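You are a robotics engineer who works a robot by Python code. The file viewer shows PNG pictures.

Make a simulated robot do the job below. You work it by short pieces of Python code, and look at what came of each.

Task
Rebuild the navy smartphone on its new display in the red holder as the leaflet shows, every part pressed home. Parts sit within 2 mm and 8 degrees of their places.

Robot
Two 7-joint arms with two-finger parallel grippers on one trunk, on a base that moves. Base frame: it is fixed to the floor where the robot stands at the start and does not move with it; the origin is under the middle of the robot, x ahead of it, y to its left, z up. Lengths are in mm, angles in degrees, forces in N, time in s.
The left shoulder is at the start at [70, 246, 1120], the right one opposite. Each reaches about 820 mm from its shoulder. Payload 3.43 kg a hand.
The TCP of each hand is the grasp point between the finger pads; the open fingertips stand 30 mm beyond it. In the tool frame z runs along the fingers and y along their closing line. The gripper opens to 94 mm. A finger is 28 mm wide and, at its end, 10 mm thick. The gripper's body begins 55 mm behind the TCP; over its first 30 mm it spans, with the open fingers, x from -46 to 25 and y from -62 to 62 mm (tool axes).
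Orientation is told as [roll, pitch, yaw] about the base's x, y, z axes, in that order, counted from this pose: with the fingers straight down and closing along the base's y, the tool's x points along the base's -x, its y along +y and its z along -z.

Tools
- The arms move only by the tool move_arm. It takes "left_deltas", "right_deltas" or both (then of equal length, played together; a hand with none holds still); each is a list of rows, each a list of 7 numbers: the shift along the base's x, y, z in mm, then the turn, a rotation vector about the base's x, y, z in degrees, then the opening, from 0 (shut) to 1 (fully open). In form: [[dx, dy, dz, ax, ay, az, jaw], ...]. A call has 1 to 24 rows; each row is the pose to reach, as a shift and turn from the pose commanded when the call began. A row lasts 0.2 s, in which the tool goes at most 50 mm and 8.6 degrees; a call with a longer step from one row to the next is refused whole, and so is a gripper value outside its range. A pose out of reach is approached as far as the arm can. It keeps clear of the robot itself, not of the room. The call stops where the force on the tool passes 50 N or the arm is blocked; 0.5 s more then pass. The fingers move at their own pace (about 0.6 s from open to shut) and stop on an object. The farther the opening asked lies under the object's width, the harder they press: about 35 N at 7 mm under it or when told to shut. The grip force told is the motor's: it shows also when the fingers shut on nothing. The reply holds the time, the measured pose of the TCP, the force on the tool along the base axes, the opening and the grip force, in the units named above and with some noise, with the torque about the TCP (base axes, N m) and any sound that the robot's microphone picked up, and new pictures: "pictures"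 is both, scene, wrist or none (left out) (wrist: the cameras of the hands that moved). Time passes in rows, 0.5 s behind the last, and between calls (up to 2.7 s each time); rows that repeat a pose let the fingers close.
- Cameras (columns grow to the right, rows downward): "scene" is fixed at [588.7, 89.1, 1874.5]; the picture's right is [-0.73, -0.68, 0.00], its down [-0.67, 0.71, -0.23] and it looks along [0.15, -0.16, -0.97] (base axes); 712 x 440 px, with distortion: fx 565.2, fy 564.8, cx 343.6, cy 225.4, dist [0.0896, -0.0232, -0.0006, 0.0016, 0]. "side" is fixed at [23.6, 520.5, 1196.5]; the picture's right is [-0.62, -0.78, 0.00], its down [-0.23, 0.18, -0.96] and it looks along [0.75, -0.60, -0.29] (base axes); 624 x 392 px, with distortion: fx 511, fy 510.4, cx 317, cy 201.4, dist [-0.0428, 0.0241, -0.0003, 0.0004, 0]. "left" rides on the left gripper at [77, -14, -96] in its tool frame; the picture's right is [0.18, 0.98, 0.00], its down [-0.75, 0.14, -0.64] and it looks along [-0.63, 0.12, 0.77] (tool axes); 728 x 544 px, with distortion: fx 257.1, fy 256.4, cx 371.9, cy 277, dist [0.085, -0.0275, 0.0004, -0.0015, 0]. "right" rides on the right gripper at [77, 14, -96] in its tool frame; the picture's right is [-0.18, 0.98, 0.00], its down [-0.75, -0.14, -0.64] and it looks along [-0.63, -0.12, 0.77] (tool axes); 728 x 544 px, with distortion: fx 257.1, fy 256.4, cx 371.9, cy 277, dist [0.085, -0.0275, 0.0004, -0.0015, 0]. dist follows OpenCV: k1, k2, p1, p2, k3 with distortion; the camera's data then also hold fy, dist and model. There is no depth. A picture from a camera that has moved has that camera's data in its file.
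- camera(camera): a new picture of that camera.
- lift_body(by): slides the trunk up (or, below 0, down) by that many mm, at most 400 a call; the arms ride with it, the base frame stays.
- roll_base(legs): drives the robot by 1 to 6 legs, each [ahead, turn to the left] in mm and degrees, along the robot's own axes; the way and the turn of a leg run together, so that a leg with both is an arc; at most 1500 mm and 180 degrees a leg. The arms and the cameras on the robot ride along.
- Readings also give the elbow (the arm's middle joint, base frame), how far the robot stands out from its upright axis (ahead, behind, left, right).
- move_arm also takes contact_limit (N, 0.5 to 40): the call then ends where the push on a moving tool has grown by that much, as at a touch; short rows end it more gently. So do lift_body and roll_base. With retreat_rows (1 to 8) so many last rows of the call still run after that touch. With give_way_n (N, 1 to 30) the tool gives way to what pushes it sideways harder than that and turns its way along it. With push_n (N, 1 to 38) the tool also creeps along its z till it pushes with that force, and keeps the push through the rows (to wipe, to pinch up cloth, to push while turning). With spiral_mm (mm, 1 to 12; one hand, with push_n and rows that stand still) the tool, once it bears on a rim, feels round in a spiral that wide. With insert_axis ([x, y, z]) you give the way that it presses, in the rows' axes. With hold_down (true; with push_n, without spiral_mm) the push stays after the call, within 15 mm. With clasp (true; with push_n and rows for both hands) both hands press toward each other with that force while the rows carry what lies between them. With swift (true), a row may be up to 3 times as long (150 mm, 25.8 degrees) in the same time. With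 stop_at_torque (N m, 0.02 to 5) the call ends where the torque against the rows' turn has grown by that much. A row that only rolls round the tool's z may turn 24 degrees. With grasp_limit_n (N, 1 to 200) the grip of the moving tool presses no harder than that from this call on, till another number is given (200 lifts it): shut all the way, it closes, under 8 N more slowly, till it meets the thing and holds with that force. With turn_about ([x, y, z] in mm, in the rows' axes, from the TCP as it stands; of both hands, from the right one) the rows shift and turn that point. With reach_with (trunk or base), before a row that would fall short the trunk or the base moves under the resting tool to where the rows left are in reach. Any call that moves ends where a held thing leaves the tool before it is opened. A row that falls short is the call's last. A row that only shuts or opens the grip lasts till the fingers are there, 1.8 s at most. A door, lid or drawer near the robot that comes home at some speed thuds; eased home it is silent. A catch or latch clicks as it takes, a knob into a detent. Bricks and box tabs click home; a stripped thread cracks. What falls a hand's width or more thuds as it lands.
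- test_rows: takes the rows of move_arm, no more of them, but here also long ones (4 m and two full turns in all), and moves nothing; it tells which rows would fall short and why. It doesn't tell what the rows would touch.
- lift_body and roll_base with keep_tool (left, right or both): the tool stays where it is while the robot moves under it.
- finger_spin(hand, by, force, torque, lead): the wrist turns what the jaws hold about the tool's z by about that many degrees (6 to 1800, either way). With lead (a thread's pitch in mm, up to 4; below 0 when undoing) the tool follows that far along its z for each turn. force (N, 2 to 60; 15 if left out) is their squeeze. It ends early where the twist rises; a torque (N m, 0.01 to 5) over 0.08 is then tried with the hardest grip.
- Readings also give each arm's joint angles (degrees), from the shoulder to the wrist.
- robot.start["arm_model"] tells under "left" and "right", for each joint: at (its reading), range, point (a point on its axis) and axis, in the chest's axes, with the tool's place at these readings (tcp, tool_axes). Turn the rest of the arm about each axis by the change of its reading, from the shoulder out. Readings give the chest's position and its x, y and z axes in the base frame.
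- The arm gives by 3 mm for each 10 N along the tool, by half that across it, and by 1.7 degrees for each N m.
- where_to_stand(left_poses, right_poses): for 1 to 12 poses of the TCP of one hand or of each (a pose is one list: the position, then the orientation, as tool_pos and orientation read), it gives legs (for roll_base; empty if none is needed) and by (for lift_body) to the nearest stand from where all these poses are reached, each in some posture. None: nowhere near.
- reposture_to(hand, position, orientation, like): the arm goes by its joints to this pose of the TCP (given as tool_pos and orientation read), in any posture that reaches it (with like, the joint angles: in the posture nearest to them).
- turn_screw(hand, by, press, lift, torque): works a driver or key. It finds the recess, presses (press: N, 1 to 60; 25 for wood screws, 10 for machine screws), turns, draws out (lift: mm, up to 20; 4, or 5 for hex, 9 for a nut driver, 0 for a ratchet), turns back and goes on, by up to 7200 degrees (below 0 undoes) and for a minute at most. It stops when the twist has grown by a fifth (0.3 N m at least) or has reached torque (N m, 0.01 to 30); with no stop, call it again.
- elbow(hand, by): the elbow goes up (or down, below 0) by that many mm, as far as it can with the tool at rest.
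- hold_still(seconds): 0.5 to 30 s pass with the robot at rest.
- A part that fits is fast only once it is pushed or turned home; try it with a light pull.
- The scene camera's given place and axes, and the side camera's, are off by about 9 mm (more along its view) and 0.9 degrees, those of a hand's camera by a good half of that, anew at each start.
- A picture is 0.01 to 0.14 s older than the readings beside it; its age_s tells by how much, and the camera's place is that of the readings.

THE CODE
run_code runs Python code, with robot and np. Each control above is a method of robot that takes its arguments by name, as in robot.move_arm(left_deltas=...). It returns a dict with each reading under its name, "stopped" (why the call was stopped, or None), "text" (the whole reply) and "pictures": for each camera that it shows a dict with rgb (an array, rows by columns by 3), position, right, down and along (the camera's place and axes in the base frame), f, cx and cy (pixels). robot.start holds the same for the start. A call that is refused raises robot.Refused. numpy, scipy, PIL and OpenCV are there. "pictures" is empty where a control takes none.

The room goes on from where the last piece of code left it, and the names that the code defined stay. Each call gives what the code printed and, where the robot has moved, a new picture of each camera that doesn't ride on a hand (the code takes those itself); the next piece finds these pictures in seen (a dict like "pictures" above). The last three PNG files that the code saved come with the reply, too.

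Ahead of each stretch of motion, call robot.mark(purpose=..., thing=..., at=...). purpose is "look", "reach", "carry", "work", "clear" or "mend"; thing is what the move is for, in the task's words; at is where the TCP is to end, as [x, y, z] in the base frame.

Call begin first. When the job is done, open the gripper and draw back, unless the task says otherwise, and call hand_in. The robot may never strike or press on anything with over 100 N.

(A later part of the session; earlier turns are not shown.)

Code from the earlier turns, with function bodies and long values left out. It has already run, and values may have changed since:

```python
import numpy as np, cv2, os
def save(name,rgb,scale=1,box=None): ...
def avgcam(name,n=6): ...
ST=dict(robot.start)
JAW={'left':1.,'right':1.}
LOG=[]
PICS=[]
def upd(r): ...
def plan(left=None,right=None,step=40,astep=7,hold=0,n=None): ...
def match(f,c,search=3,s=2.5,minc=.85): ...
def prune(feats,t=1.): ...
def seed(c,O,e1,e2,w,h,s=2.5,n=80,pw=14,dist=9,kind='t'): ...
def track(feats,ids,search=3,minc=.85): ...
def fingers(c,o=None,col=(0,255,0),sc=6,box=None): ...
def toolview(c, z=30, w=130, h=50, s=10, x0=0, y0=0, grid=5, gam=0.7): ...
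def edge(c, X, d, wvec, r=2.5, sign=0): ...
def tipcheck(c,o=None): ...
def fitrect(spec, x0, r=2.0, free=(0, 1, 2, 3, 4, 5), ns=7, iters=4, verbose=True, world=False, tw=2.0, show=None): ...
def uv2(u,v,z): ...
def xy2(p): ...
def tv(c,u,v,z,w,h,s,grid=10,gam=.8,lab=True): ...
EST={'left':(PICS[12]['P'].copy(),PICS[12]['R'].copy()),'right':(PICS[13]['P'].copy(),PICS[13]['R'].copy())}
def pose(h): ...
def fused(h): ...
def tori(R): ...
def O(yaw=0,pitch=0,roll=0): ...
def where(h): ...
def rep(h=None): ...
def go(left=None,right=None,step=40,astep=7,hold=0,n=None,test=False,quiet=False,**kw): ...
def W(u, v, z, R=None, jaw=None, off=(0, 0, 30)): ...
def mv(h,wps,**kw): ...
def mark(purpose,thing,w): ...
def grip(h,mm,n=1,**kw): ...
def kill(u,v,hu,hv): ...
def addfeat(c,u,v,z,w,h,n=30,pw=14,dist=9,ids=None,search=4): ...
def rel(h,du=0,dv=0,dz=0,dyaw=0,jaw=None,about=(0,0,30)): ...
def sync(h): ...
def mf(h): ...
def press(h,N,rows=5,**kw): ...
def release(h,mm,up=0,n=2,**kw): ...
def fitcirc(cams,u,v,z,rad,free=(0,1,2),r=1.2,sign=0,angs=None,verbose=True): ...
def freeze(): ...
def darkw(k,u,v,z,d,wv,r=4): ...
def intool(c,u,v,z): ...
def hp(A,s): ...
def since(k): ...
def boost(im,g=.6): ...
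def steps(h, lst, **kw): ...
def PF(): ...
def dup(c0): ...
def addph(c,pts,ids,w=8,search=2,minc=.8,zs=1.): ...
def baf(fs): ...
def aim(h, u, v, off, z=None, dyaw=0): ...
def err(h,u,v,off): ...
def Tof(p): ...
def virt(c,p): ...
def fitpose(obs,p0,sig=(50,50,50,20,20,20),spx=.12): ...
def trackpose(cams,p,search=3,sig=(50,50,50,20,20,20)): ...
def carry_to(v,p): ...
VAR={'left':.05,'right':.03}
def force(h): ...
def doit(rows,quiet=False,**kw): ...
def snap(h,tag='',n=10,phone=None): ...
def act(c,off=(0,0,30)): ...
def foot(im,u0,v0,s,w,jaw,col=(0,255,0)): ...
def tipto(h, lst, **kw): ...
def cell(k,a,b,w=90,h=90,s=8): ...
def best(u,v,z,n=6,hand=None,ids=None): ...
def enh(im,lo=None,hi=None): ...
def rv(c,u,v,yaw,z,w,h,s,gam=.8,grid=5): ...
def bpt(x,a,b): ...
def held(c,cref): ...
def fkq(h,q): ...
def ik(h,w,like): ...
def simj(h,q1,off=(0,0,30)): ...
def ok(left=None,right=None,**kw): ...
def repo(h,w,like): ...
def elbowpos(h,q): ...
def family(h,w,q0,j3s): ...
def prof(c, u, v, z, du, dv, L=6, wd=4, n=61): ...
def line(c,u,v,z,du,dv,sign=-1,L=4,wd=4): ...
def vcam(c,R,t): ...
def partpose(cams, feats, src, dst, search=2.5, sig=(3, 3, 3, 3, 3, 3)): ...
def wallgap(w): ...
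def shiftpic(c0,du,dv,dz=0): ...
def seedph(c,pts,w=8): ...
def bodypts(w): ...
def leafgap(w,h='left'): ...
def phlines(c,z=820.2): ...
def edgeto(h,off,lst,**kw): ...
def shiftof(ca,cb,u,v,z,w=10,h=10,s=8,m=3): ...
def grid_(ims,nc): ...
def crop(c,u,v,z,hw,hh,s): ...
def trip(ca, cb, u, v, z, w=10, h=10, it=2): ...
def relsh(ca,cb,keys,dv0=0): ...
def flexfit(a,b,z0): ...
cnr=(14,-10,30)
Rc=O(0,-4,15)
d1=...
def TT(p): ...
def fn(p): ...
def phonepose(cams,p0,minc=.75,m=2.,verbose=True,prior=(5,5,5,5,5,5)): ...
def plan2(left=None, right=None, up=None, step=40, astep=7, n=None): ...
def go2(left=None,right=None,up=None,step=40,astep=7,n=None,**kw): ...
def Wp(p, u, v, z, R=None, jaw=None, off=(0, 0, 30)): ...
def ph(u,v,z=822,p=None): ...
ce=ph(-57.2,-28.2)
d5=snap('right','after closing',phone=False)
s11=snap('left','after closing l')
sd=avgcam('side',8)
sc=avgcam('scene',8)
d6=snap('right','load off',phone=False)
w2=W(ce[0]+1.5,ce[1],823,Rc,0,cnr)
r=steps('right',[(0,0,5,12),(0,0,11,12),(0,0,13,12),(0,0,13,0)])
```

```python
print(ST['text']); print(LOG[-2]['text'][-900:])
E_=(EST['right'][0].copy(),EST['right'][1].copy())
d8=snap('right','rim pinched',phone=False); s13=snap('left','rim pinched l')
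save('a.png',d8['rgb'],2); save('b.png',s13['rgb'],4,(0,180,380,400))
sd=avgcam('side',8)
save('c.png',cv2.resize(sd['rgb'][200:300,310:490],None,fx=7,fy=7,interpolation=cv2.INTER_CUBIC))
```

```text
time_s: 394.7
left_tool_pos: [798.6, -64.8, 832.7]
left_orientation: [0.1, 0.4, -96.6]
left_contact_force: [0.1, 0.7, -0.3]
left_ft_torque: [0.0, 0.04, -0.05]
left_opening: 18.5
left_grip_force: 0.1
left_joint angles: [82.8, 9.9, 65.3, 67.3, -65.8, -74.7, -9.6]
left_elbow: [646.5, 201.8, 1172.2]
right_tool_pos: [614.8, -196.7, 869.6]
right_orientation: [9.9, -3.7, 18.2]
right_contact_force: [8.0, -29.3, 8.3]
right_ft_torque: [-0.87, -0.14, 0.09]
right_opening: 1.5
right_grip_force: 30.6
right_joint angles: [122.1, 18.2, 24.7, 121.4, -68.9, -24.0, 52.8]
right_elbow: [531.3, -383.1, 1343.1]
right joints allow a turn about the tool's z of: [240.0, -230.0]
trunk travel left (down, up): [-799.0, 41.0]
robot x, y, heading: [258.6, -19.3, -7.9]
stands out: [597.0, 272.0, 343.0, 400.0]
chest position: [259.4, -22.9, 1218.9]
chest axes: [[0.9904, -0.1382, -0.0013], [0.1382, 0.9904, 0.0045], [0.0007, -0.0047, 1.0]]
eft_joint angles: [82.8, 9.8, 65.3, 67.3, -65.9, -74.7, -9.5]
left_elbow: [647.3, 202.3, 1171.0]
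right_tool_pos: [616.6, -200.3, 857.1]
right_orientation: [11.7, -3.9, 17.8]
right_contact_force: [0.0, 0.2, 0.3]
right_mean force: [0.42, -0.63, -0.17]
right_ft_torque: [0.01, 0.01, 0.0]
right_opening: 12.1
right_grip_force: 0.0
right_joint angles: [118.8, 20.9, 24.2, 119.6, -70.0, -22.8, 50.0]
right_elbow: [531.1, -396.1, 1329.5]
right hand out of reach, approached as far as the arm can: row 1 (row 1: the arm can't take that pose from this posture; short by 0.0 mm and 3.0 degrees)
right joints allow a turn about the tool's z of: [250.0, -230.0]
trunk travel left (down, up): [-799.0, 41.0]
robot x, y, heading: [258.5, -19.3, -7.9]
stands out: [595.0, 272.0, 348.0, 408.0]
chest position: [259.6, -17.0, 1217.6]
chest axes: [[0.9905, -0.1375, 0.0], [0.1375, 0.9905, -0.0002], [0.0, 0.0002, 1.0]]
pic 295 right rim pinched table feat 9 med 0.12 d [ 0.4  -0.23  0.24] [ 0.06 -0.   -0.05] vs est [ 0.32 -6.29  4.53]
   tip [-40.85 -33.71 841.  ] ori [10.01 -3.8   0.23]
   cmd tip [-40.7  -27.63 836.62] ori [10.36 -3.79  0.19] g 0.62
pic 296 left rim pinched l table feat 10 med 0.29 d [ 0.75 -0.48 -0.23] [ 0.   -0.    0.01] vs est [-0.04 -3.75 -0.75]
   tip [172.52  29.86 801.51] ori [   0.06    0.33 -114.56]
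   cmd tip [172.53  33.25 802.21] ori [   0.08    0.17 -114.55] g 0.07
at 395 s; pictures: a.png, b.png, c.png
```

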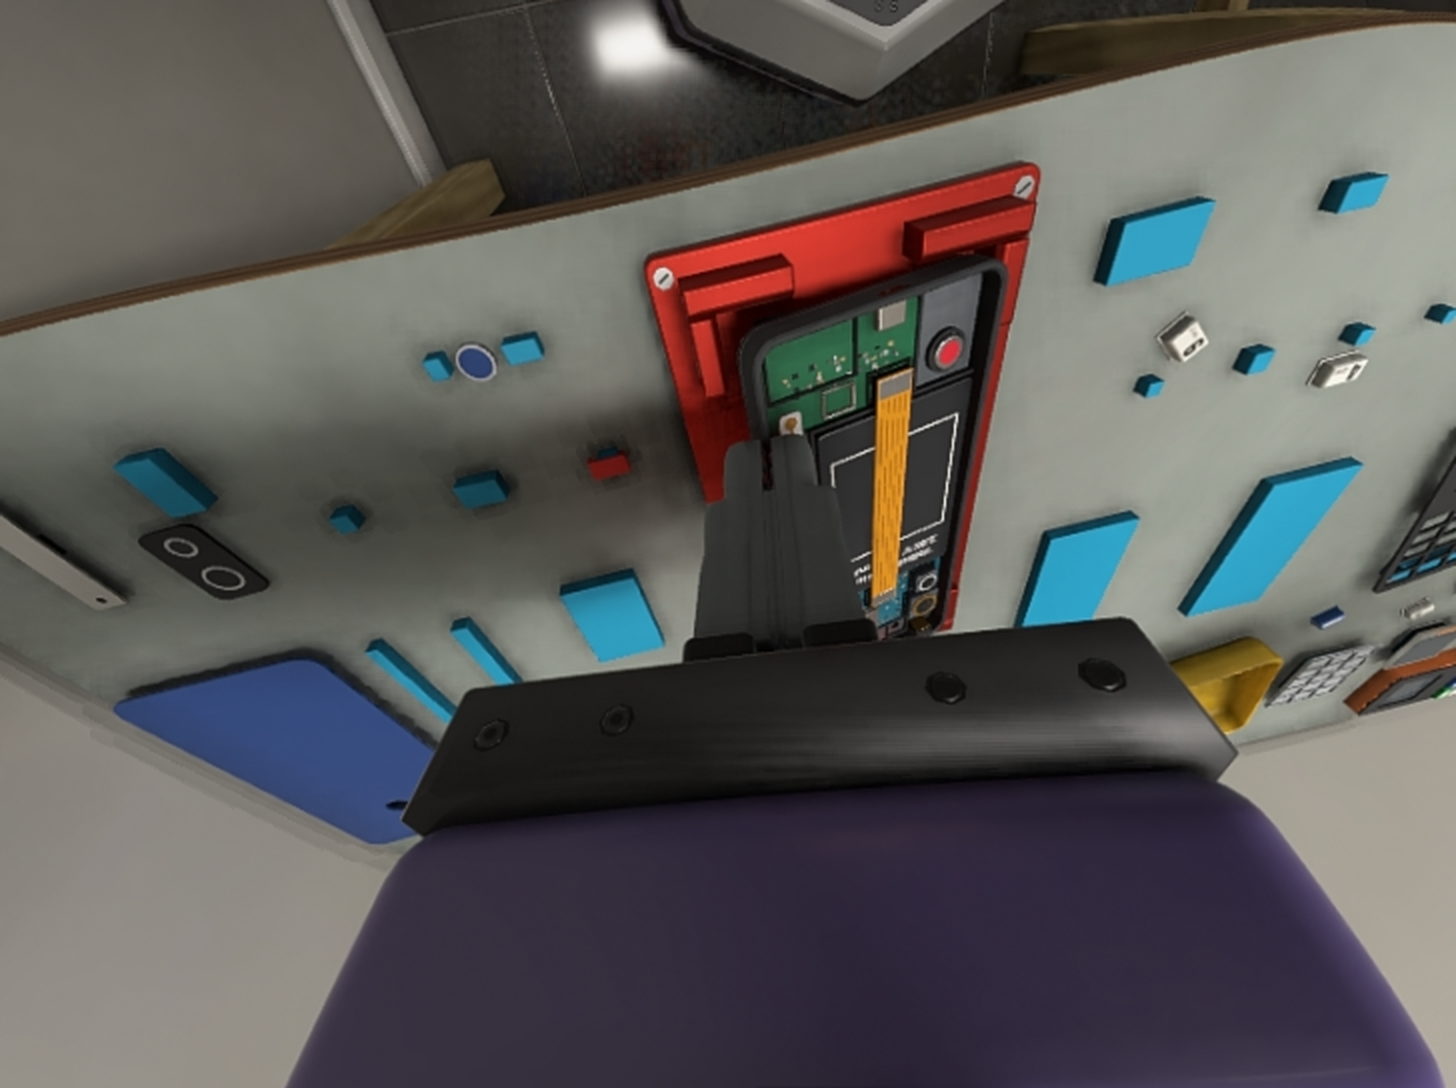

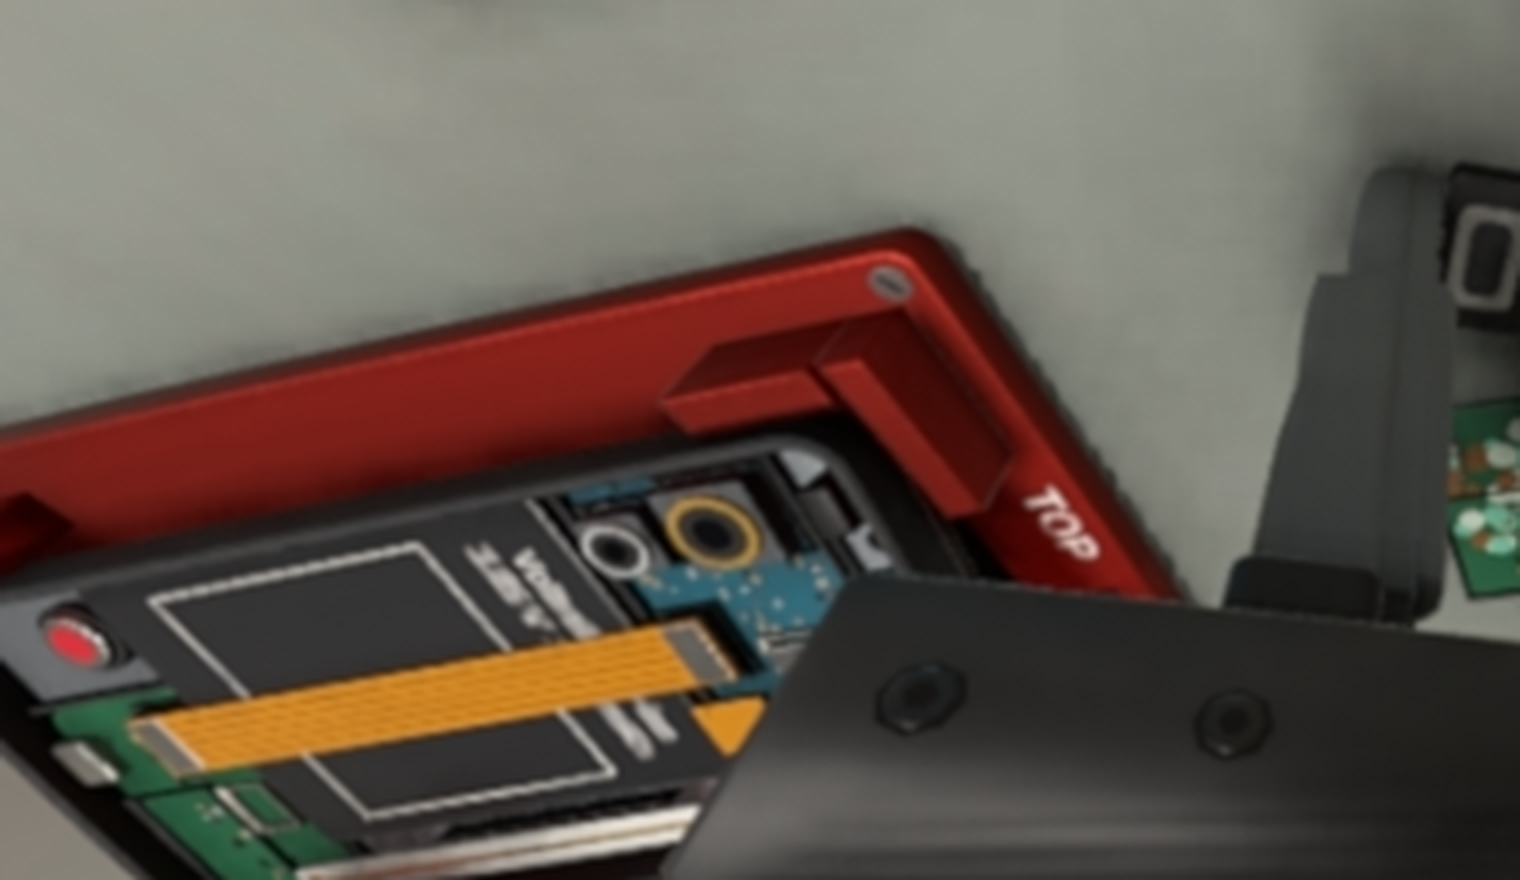

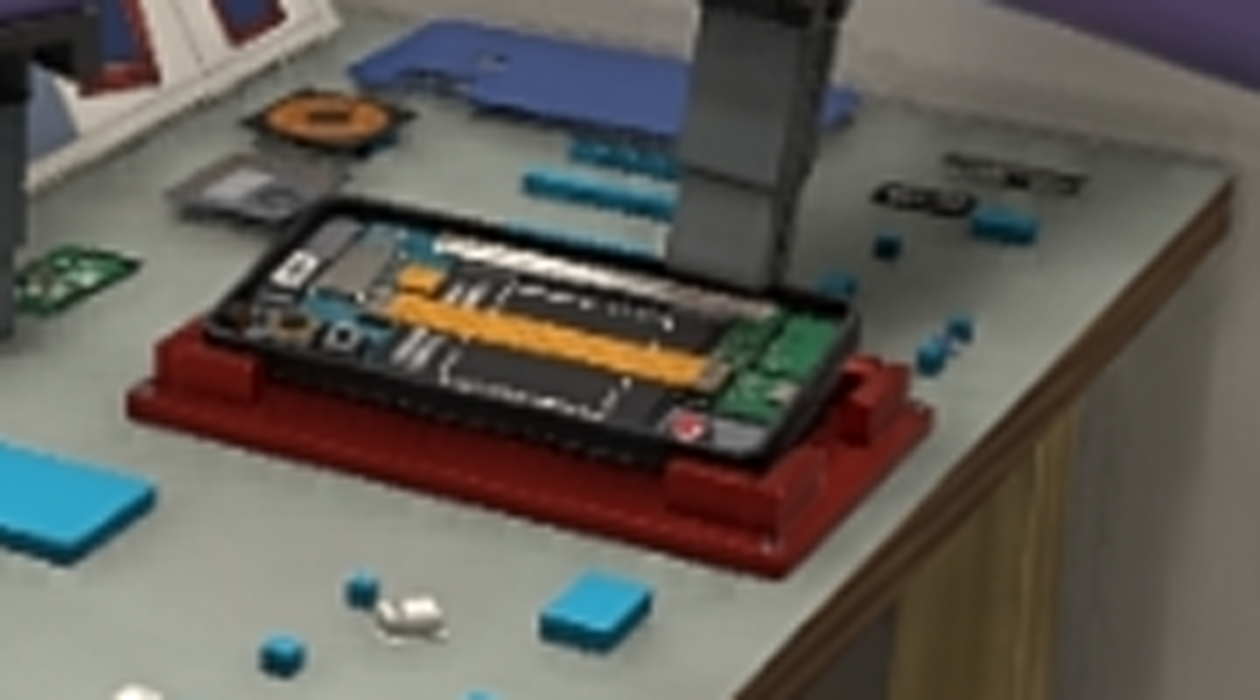

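```python
for th in (8,10,12,14):
    try: p11=phonepose([d8,s13],[.5,2.5,822+38*np.sin(np.radians(th)),0,th,0],m=3.)
    except Exception as e: print(th,e)
R,t=TT(p11); v=vcam(d8,R,t); print(act(v),act(v,(14,0,30)),act(v,(-14,0,30)),tori(v['R']))
save('a.png',tv(v,-30,0,823,100,120,8))
```

```text
phone [  0.74   1.5  830.21  -0.06  12.6   -0.28] n 15 rms px 0.24 [((-46, 6.3), np.float64(0.7))]
phone [  0.73   1.5  830.21  -0.07  12.59  -0.28] n 15 rms px 0.24 [((-46, 6.3), np.float64(0.7))]
phone [  0.73   1.5  830.21  -0.07  12.59  -0.28] n 15 rms px 0.24 [((-46, 6.3), np.float64(0.7))]
phone [  0.73   1.5  830.21  -0.07  12.59  -0.28] n 15 rms px 0.24 [((-46, 6.3), np.float64(0.7))]
[-41.41 -36.92 824.81] [-55.38 -36.84 823.87] [-27.44 -37.   825.74] [22.63 -3.83 -0.33]
at 395 s; pictures: a.png
```

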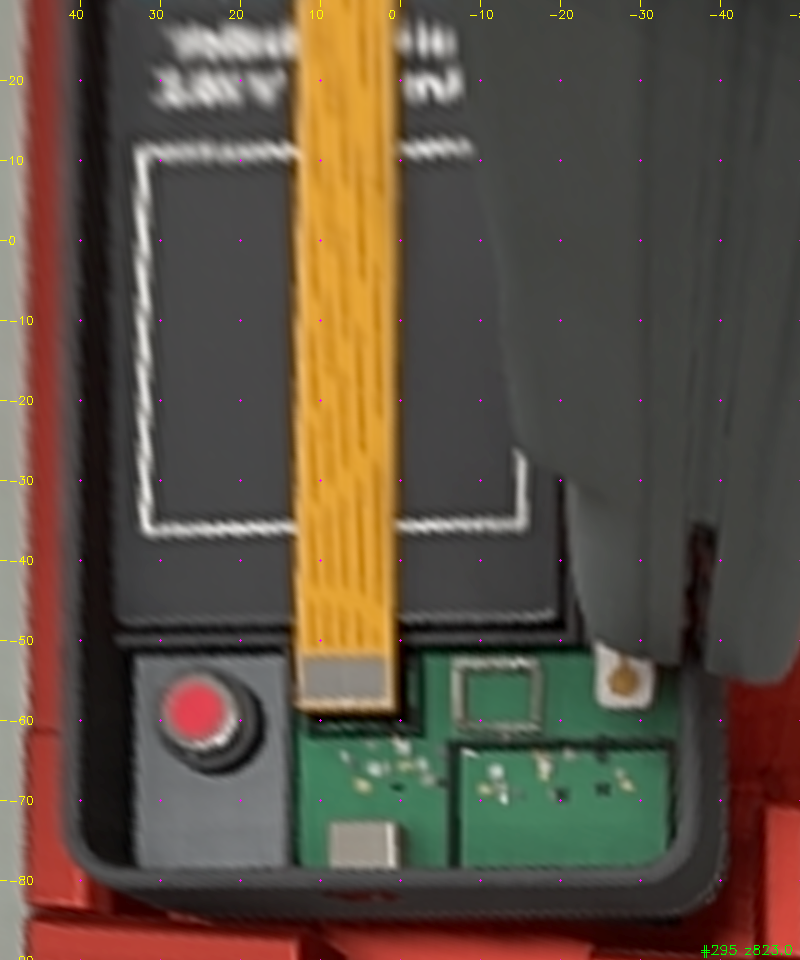

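```python
robot.mark(purpose='mend',thing='phone',at=np.round(W(-41,-36.5,825.5,O(0,-4,15))[0],1).tolist())
n=12; lst=[(0,-16.0*(k/n)**.8,-13.0*(k/n),0) for k in range(1,n+1)]; lst+=[lst[-1]]*2
r=steps('right',lst); print(mf('right'))
d9=snap('right','rim lowered',phone=False); s14=snap('left','rim lowered l')
p12=phonepose([d9,s14],[.7,.3,823,0,1.5,0],m=3.); R,t=TT(p12); v=vcam(d9,R,t); print(act(v),act(v,(14,0,30)),tori(v['R']))
```

```text
!! pose off by [-1.58  7.26  1.81]
right tip [-42.16 -35.86 825.54] ori [11.36 -4.01 -0.1 ] | read tip [-42.17 -36.17 825.5 ] F [-0.3 -2.5 -0.5] T [-0.1   0.02 -0.02] open 1.4 grip 21.3 q [119, 20, 24, 120, -70, -22, 50] elb [-182, -201, 1330]
  t 397.6 stopped: None chest z 1218.3 ["right joints allow a turn about the tool's z of: [250.0, -230.0]"]
[ 0.77 -2.62  0.32]
pic 297 right rim lowered table feat 5 med 0.08 d [ 1.08 -1.04  0.31] [ 0.01 -0.02 -0.08] vs est [ 1.24 -1.42  0.47]
   tip [-40.87 -37.15 826.04] ori [11.62 -4.06 -0.25]
   cmd tip [-41.35 -36.48 825.88] ori [11.36 -4.01 -0.1 ] g 0.62
pic 298 left rim lowered l table feat 10 med 0.28 d [ 0.44 -0.76  0.51] [-0.01 -0.    0.04] vs est [ 0.08 -0.71 -0.25]
   tip [172.6   32.52 801.96] ori [   0.09    0.11 -114.51]
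   cmd tip [172.54  33.2  802.19] ori [   0.08    0.15 -114.54] g 0.07
phone [  0.64  -0.06 822.63   0.14   1.35  -0.2 ] n 15 rms px 0.24 []
[-41.38 -37.3  824.64] [-55.35 -37.27 823.69] [12.96 -3.92 -0.14]
at 398 s; pictures: scene, side
```

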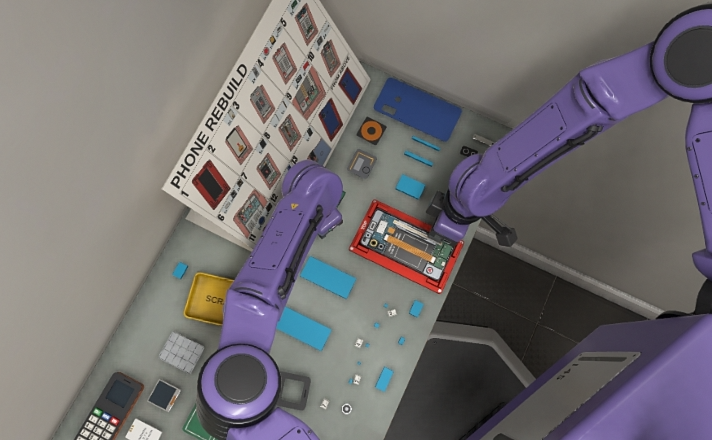

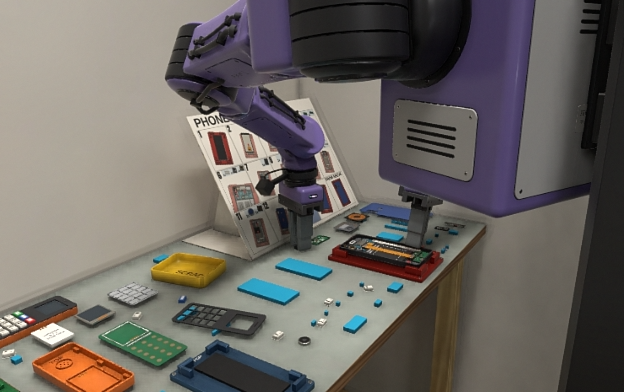

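```python
w=rel('right',0,-1.2,-2); mark('mend','phone',w)
r=steps('right',[(0,-.6,-1,0),(0,-1.2,-2,0),(0,-1.2,-2,0),(0,-1.2,-2,0),(0,-1.2,-2,12),(0,-1.2,-2,12),(0,-1.2,-2,12)]); print(mf('right'))
d10=snap('right','rim released',phone=False); s15=snap('left','rim released l')
p13=phonepose([d10,s15],p12); R,t=TT(p13); v=vcam(d10,R,t); print(act(v),act(v,(14,0,30)),tori(v['R']))
save('a.png',tv(v,-30,0,823,100,120,8))
```

```text
right tip [-41.4  -37.51 824.01] ori [11.41 -4.01 -0.11] | read tip [-41.52 -36.95 824.36] F [-0.3  0.2  0.2] T [0.03 0.01 0.02] open 12.1 grip 0.1 q [119, 20, 24, 119, -70, -22, 49] elb [-182, -200, 1326]
  t 399.3 stopped: None chest z 1218.3 ["right joints allow a turn about the tool's z of: [250.0, -230.0]"]
[-0.11 -0.23  0.14]
pic 299 right rim released table feat 6 med 0.07 d [0.57 0.02 0.2 ] [ 0.06  0.   -0.06] vs est [ 0.57 -0.11  0.34]
   tip [-40.79 -37.42 824.4 ] ori [11.81 -4.05 -0.32]
   cmd tip [-40.95 -37.53 824.29] ori [11.53 -4.03 -0.18] g 0.77
pic 300 left rim released l table feat 10 med 0.27 d [-0.01 -0.83  0.43] [ 0.02  0.01 -0.  ] vs est [-0.02 -0.57 -0.16]
   tip [172.52  32.61 802.03] ori [   0.1     0.11 -114.52]
   cmd tip [172.54  33.15 802.18] ori [   0.09    0.14 -114.53] g 0.06
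phone [  0.59  -0.18 821.91   0.09  -0.13  -0.24] n 14 rms px 0.25 []
[-41.22 -37.41 824.63] [-55.19 -37.39 823.67] [11.68 -3.96 -0.08]
at 399 s; pictures: scene, side, a.png
```

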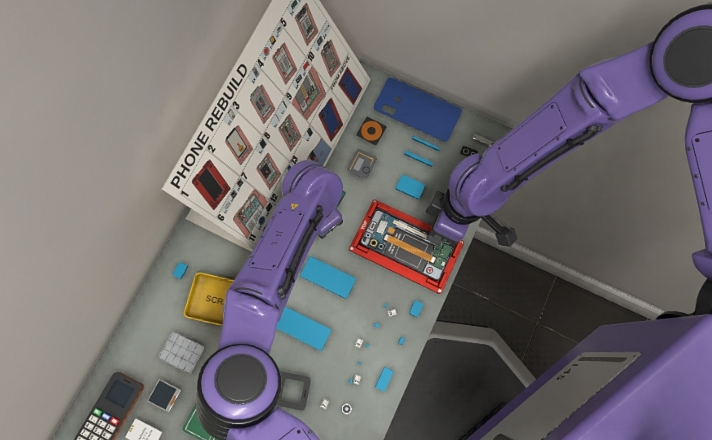

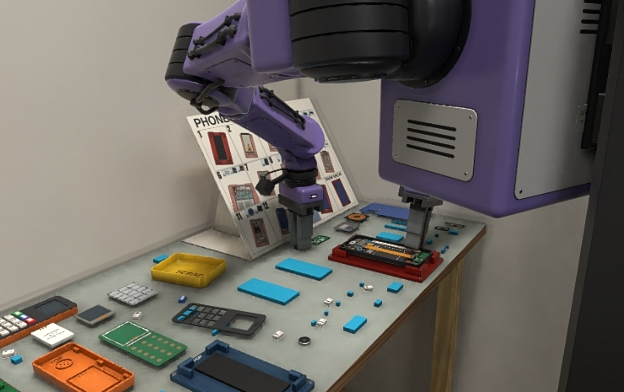

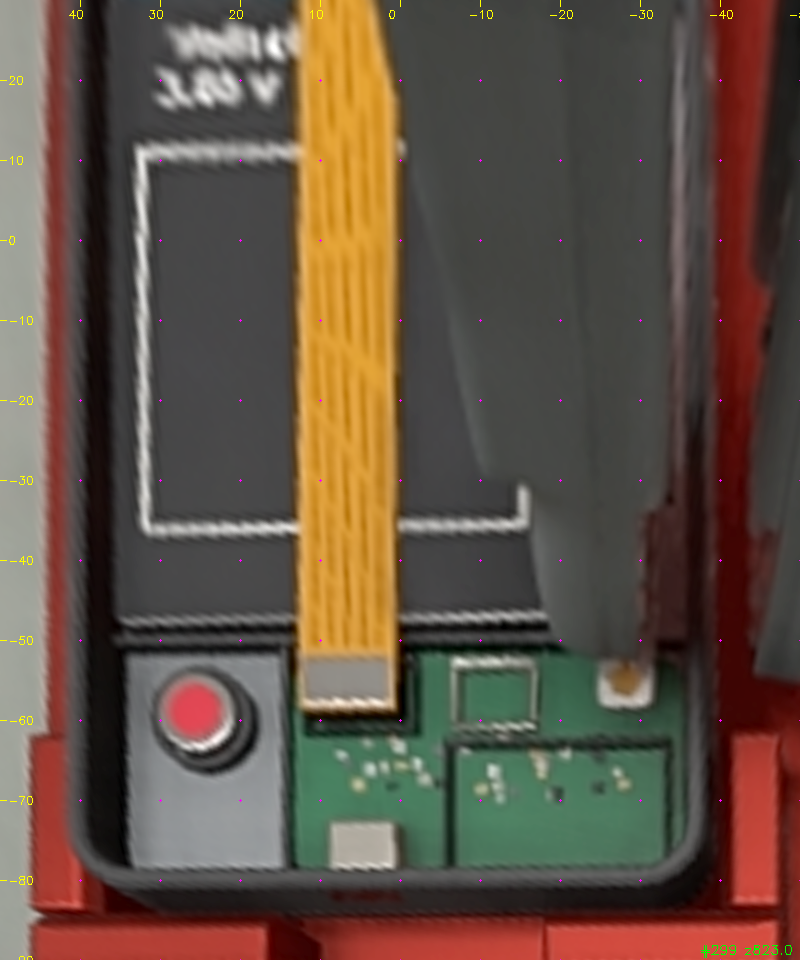

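```python
p10=p13
ce=ph(-57.2,-28.2); w2=W(ce[0]+1.5,ce[1],823,Rc,0,cnr); mark('mend','coax cable',w2)
r=steps('right',[(0,0,5,12),(0,0,10,12),(0,0,12,12)])
free=np.linalg.norm(ST['right_contact_force'])<2.5 and xy2(fused('right')[0]+fused('right')[1]@[0,0,30])[2]>834
print(free)
if free:
    rows=plan(right=[W(ce[0]+1.5,ce[1],832,Rc,0,cnr)],n=2)['right_deltas']; rows[0][6]=0.; rows[1][6]=0.; rows+= [rows[-1]]
    doit({'right_deltas':rows},grasp_limit_n=8)
    d7=snap('right','over coax end 3',phone=False); print(act(d7,cnr),ST['right_opening'])
```

```text
right tip [-41.02 -37.44 836.24] ori [11.56 -4.03 -0.18] | read tip [-41.89 -36.5  835.72] F [-0.4  0.2  0. ] T [-0.02 -0.    0.  ] open 12.1 grip 0.1 q [120, 22, 25, 120, -69, -24, 49] elb [-191, -210, 1334]
  t 400.3 stopped: None chest z 1218.7 ["right joints allow a turn about the tool's z of: [240.0, -230.0]"]
True
right tip [-41.52 -18.47 835.54] ori [15.03 -3.99  0.01] | read tip [-42.31 -18.36 835.29] F [-0.2 -0.  -1.1] T [-0.01  0.01 -0.03] open 0.0 grip 27.5 q [118, 24, 27, 120, -67, -24, 46] elb [-190, -216, 1322]
  t 401.4 stopped: None chest z 1218.7 ["right joints allow a turn about the tool's z of: [240.0, -230.0]"]
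pic 301 right over coax end 3 table feat 3 med 0.12 d [ 0.74 -0.66  0.65] [ 0.04 -0.01 -0.06] vs est [ 0.29 -0.4   0.32]
   tip [-41.24 -18.76 835.88] ori [15.24 -3.96 -0.03]
   cmd tip [-41.39 -18.62 835.69] ori [15.09 -3.98 -0.  ] g 0.46
[-55.03 -28.4  832.29] 0.0
at 401 s; pictures: scene, side
```

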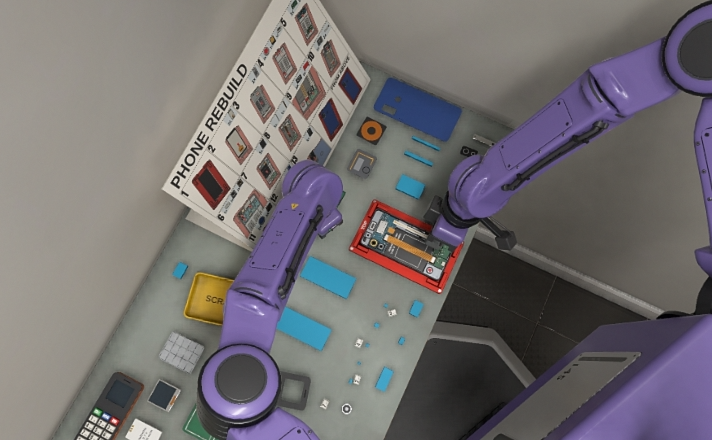

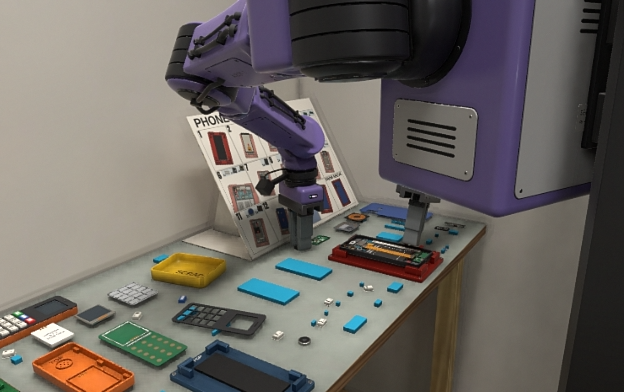

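```python
mark('mend','coax cable',W(-57.4,-28.6,819.0,Rc,0,cnr))
r=edgeto('right',cnr,[(-56.5,-28.6,827,0),(-57.4,-28.6,822.5,0),(-57.4,-28.6,820.8,0),(-57.4,-28.6,820.1,0),(-57.4,-28.6,819.5,0),(-57.4,-28.6,818.9,0),(-57.4,-28.6,818.9,0),(-57.4,-28.6,818.9,0),(-57.4,-28.6,818.9,0)]); print(mf('right'))
d11=snap('right','coax pressed 3',phone=False); print(act(d11,cnr))
```

```text
right tip [-43.69 -18.92 822.44] ori [15.09 -3.98 -0.  ] | read tip [-45.07 -18.62 823.16] F [0.2 0.  3.5] T [ 0.03  0.01 -0.02] open 0.0 grip 27.4 q [116, 23, 26, 119, -69, -22, 47] elb [-182, -214, 1316]
  t 403.3 stopped: None chest z 1218.8 ["right joints allow a turn about the tool's z of: [250.0, -230.0]"]
[-0.08 -0.11  2.83]
pic 302 right coax pressed 3 table feat 3 med 0.04 d [ 1.08 -0.22  0.26] [ 0.04 -0.   -0.05] vs est [-0.18  0.09  0.86]
   tip [-43.89 -18.76 823.32] ori [15.22 -3.93 -0.04]
   cmd tip [-43.7 -18.9 822.4] ori [15.09 -3.98 -0.  ] g 0.08
[-57.68 -28.41 819.74]
at 403 s; pictures: scene, side
```

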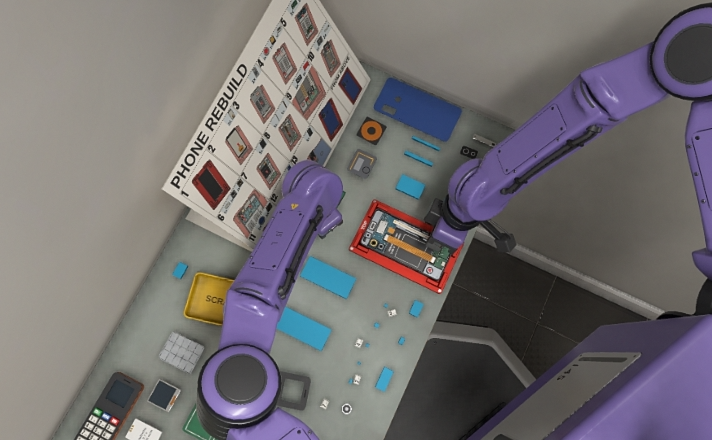

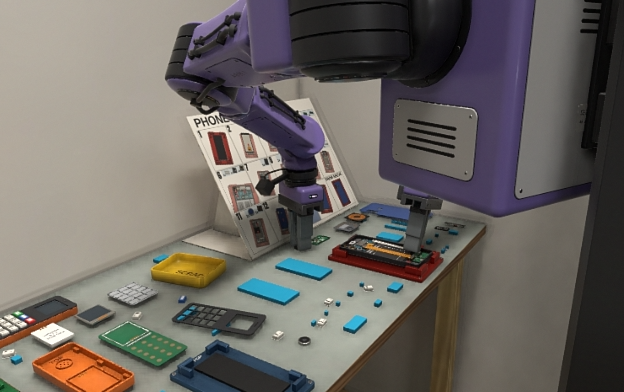

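```python
w=rel('right',2.4,0,0); mark('mend','coax cable',w)
r=steps('right',[(.8,0,0,0),(1.6,0,0,0),(2.4,0,0,0),(2.4,0,0,0),(2.4,0,0,0)]); print(mf('right'))
d12=snap('right','coax pulled',phone=False); print(act(d12,cnr))
for nm,q in dict(coaxend=(-57.5,-29.5,821.5,6,3),subdots=(-66,-18,820,22,8),usb=(-75,4.9,822.7,12,5),motor=(-58,26,822,12,12),flexend=(-56,6.3,823.6,14,9)).items(): print(nm,shiftof(d11,d12,*q),shiftof(d7,d12,*q))
save('a.png',grid_([tv(c,-56,-24,821.5,26,20,20,grid=5) for c in (d7,d11,d12)],3))
```

```text
right tip [-41.35 -18.88 822.4 ] ori [15.09 -3.98 -0.  ] | read tip [-42.92 -18.59 823.6 ] F [-2.8  0.4  3.1] T [0.02 0.13 0.01] open 0.0 grip 27.6 q [116, 23, 26, 119, -68, -22, 46] elb [-183, -213, 1313]
  t 404.4 stopped: None chest z 1220.1 ["right joints allow a turn about the tool's z of: [250.0, -230.0]"]
[-2.08 -0.19  3.3 ]
pic 303 right coax pulled table feat 3 med 0.04 d [-0.08 -0.11 -0.29] [ 0.02  0.01 -0.04] vs est [-1.28  0.04  0.76]
   tip [-42.75 -18.77 823.17] ori [15.22 -3.76  0.02]
   cmd tip [-41.41 -18.87 822.37] ori [15.09 -3.98 -0.  ] g 0.08
[-56.54 -28.42 819.64]
coaxend [1.13, -0.22, 0.95] [-3.0, -0.84, 0.5]
subdots [0.08, -0.0, 0.97] [0.05, -0.06, 0.94]
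usb [0.05, -0.05, 0.99] [0.19, -0.03, 0.98]
motor [0.02, -0.05, 0.99] [-0.0, -0.18, 0.98]
flexend [0.07, -0.05, 0.98] [-0.0, -0.13, 0.98]
at 404 s; pictures: scene, side, a.png
```

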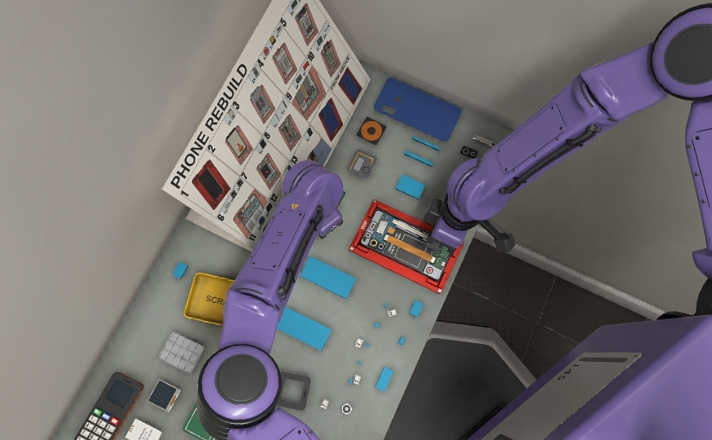

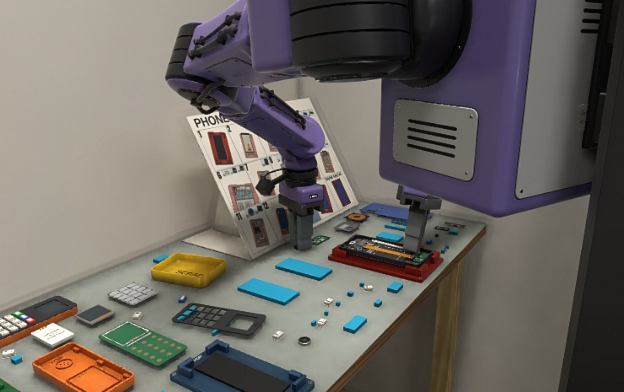

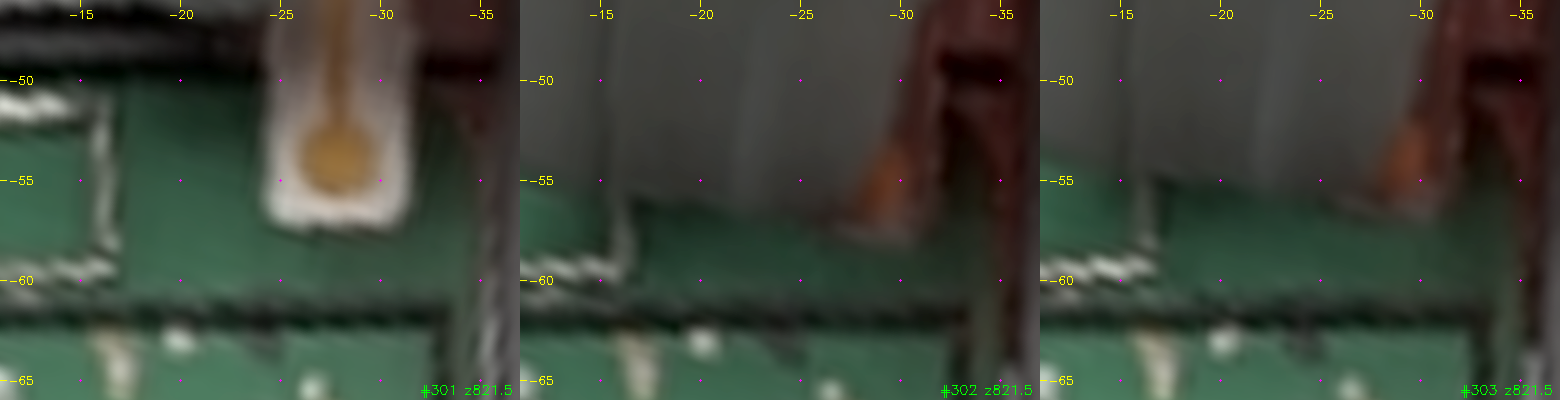

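```python
s16=snap('left','watch coax 2')
print([(c['id'],[line(c,u,-28.5,821.8,0,1,sign=1,L=9)[1] for u in (-20,-10,-2)]) for c in (PICS[265],PICS[269],PICS[271],PICS[289],PICS[294],PICS[300],s16)])
save('a.png',grid_([crop(c,-10,-20,822,110,40,7) for c in (PICS[289],PICS[300],s16)],1))
save('b.png',grid_([crop(c,-20,-28,822,60,100,6) for c in (d7,d11,d12)],3))
```

```text
pic 304 left watch coax 2 table feat 11 med 0.25 d [-0.68 -0.25 -0.57] [-0.    0.02  0.04] vs est [-0.49 -0.51  0.07]
   tip [172.07  32.61 802.25] ori [   0.16    0.1  -114.54]
   cmd tip [172.51  33.11 802.19] ori [   0.11    0.13 -114.54] g 0.06
[(265, [-28.11, -28.11, -28.0]), (269, [-28.28, -28.33, -28.11]), (271, [-28.4, -28.35, -28.29]), (289, [-27.45, -27.64, -27.94]), (294, [-28.04, -27.87, -27.76]), (300, [-27.59, -27.52, -27.42]), (304, [-28.19, -27.86, -27.59])]
at 404 s; pictures: a.png
```

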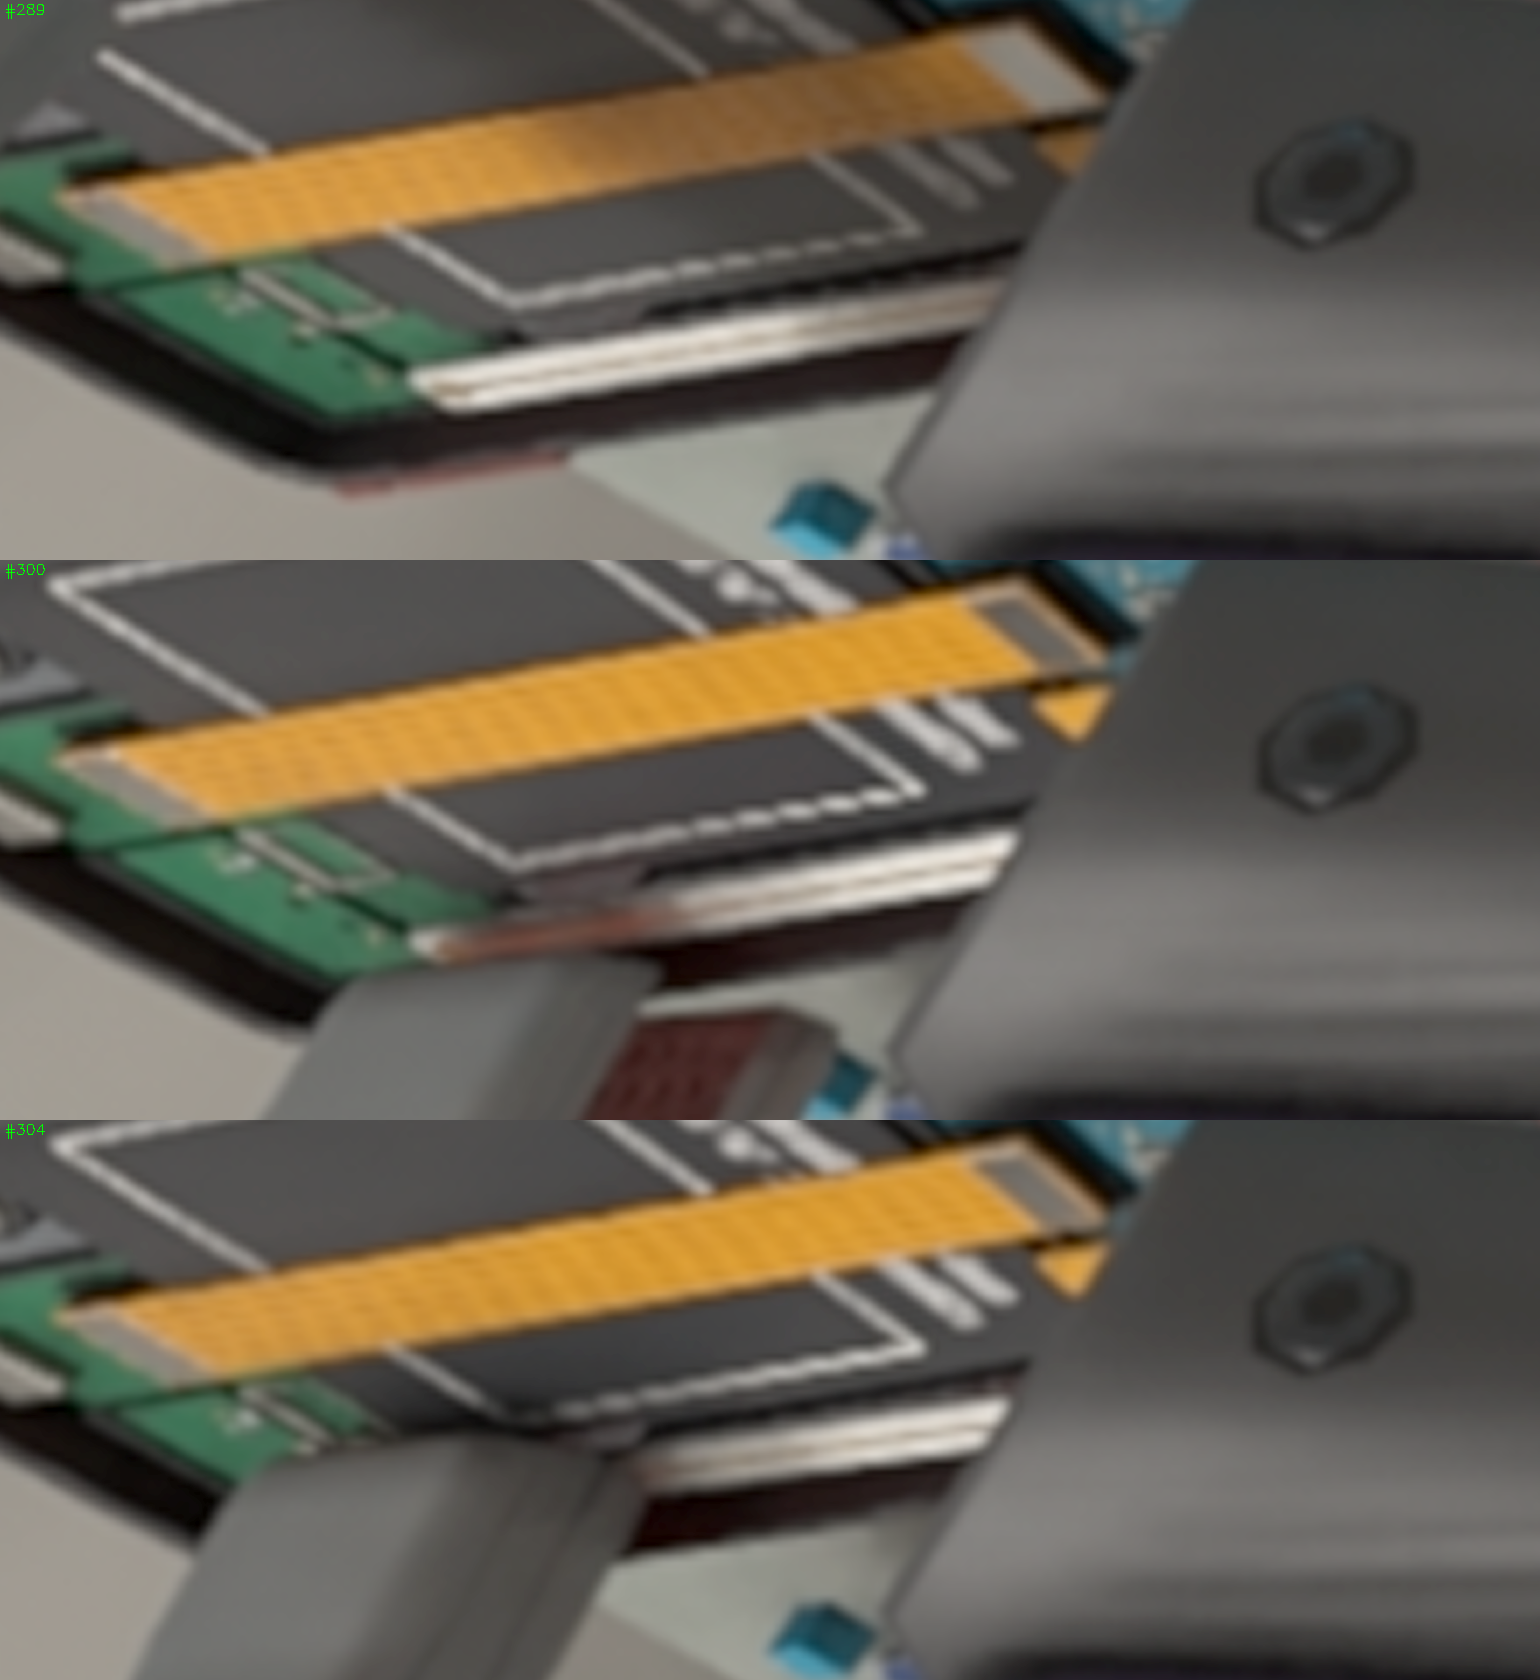

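```python
w=rel('right',2.6,0,0); mark('mend','coax cable',w)
r=steps('right',[(.7,0,.1,0),(1.4,0,.15,0),(2.0,0,.2,0),(2.6,0,.2,0),(2.6,0,.2,0),(2.6,0,.2,0)]); print(mf('right'))
d13=snap('right','coax slid out',phone=False); print(act(d13,cnr)); s17=snap('left','watch coax 3')
for nm,q in dict(subdots=(-66,-18,820,22,8),usb=(-75,4.9,822.7,12,5),motor=(-58,26,822,12,12),flexend=(-56,6.3,823.6,14,9)).items(): print(nm,shiftof(d12,d13,*q))
print([(c['id'],[line(c,u,-28.5,821.8,0,1,sign=1,L=9)[1] for u in (-10,-2)]) for c in (s16,s17)])
save('a.png',grid_([tv(c,-55,-24,821.5,26,20,20,grid=5) for c in (d7,d12,d13)],3))
```

```text
right tip [-38.84 -18.82 822.59] ori [15.09 -3.98 -0.  ] | read tip [-40.12 -18.15 824.09] F [-3.2 -0.5  2.7] T [-0.01  0.12 -0.01] open 0.0 grip 27.1 q [116, 23, 27, 118, -67, -23, 46] elb [-180, -211, 1313]
  t 405.7 stopped: None chest z 1220.0 ["right joints allow a turn about the tool's z of: [250.0, -230.0]"]
[-3.8  -0.38  3.45]
pic 305 right coax slid out table feat 4 med 0.07 d [-0.34 -0.26 -0.37] [ 0.04  0.02 -0.05] vs est [-1.64  0.39  0.7 ]
   tip [-40.64 -18.37 823.3 ] ori [15.21 -3.68  0.01]
   cmd tip [-38.92 -18.77 822.56] ori [15.09 -3.98 -0.  ] g 0.08
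[-54.44 -28.02 819.78]
pic 306 left watch coax 3 table feat 11 med 0.25 d [-0.7  -0.23 -0.5 ] [0.   0.02 0.03] vs est [-0.48 -0.52  0.1 ]
   tip [172.05  32.58 802.29] ori [   0.16    0.11 -114.54]
   cmd tip [172.49  33.08 802.19] ori [   0.12    0.12 -114.54] g 0.06
subdots [0.05, -0.03, 0.94]
usb [0.3, -0.02, 0.99]
motor [-0.01, 0.03, 0.97]
flexend [0.08, 0.05, 0.98]
[(304, [-27.86, -27.59]), (306, [-27.71, -27.75])]
at 406 s; pictures: scene, side, a.png
```

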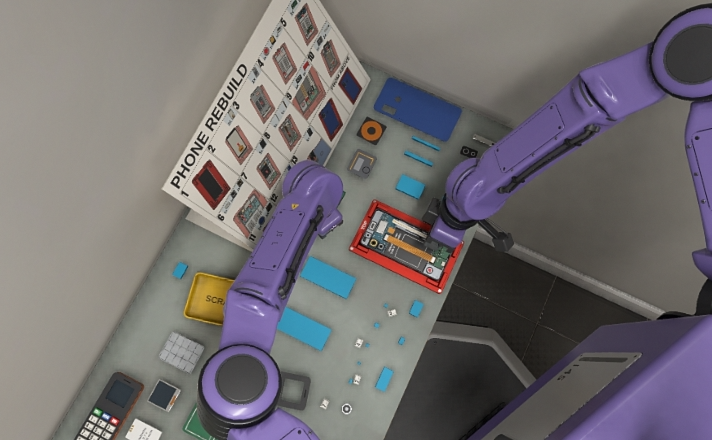

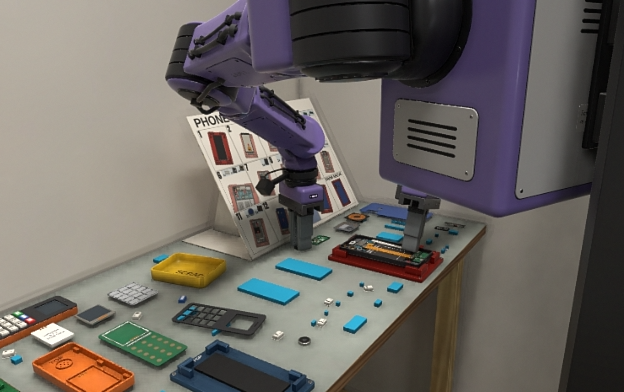

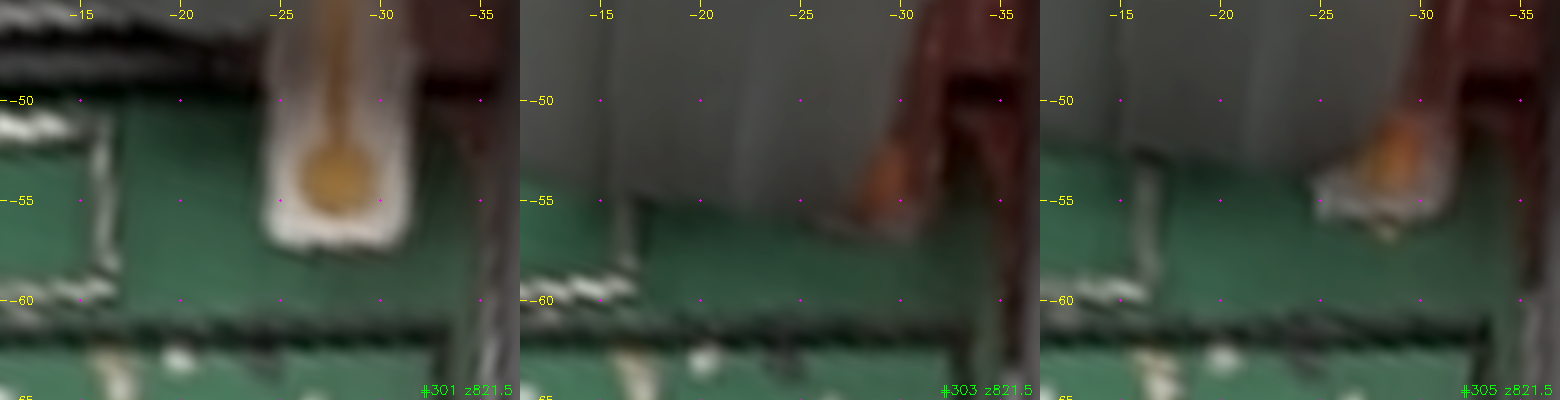

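```python
import inspect
for c in PICS[286:]:
    print(c['id'],c['hand'],c['tag'], (xy2(c['P']+c['R']@[0,0,30]).round(1),tori(c['R'])) if 'P' in c else '')
save('a.png',tv(291,0,0,822,100,180,6))
save('b.png',PICS[306]['rgb'],1.5)
```

```text
286 right phone pressed 2 (array([ -0. ,   0.4, 812. ]), array([0.28, 0.23, 0.17]))
287 left phone pressed 2 l (array([172.4,  33.6, 802.3]), array([   0.13,    0.06, -114.56]))
288 right phone home (array([ -0.3,   0.8, 842.5]), array([ 0.17, -0.2 ,  0.11]))
289 left phone home l (array([172.9,  33.4, 802.1]), array([   0.11,    0.1 , -114.54]))
290 right over coax end 2 (array([-41.3, -19.4, 825.9]), array([14.66, -4.12, -0.25]))
291 right after closing (array([-41.2, -21.4, 825.6]), array([14.25, -4.13, -0.19]))
292 left after closing l (array([173.4,  33.5, 801.4]), array([   0.05,    0.18, -114.56]))
293 right load off (array([-41.1, -35.5, 827.2]), array([11.64, -3.89, -0.19]))
294 left load off l (array([172.4,  33. , 801.8]), array([   0.1 ,    0.07, -114.55]))
295 right rim pinched (array([-40.8, -33.7, 841. ]), array([10.01, -3.8 ,  0.23]))
296 left rim pinched l (array([172.5,  29.9, 801.5]), array([   0.06,    0.33, -114.56]))
297 right rim lowered (array([-40.9, -37.2, 826. ]), array([11.62, -4.06, -0.25]))
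298 left rim lowered l (array([172.6,  32.5, 802. ]), array([   0.09,    0.11, -114.51]))
299 right rim released (array([-40.8, -37.4, 824.4]), array([11.81, -4.05, -0.32]))
300 left rim released l (array([172.5,  32.6, 802. ]), array([   0.1 ,    0.11, -114.52]))
301 right over coax end 3 (array([-41.2, -18.8, 835.9]), array([15.24, -3.96, -0.03]))
302 right coax pressed 3 (array([-43.9, -18.8, 823.3]), array([15.22, -3.93, -0.04]))
303 right coax pulled (array([-42.7, -18.8, 823.2]), array([15.22, -3.76,  0.02]))
304 left watch coax 2 (array([172.1,  32.6, 802.3]), array([   0.16,    0.1 , -114.54]))
305 right coax slid out (array([-40.6, -18.4, 823.3]), array([15.21, -3.68,  0.01]))
306 left watch coax 3 (array([172. ,  32.6, 802.3]), array([   0.16,    0.11, -114.54]))
at 406 s; pictures: a.png, b.png
```

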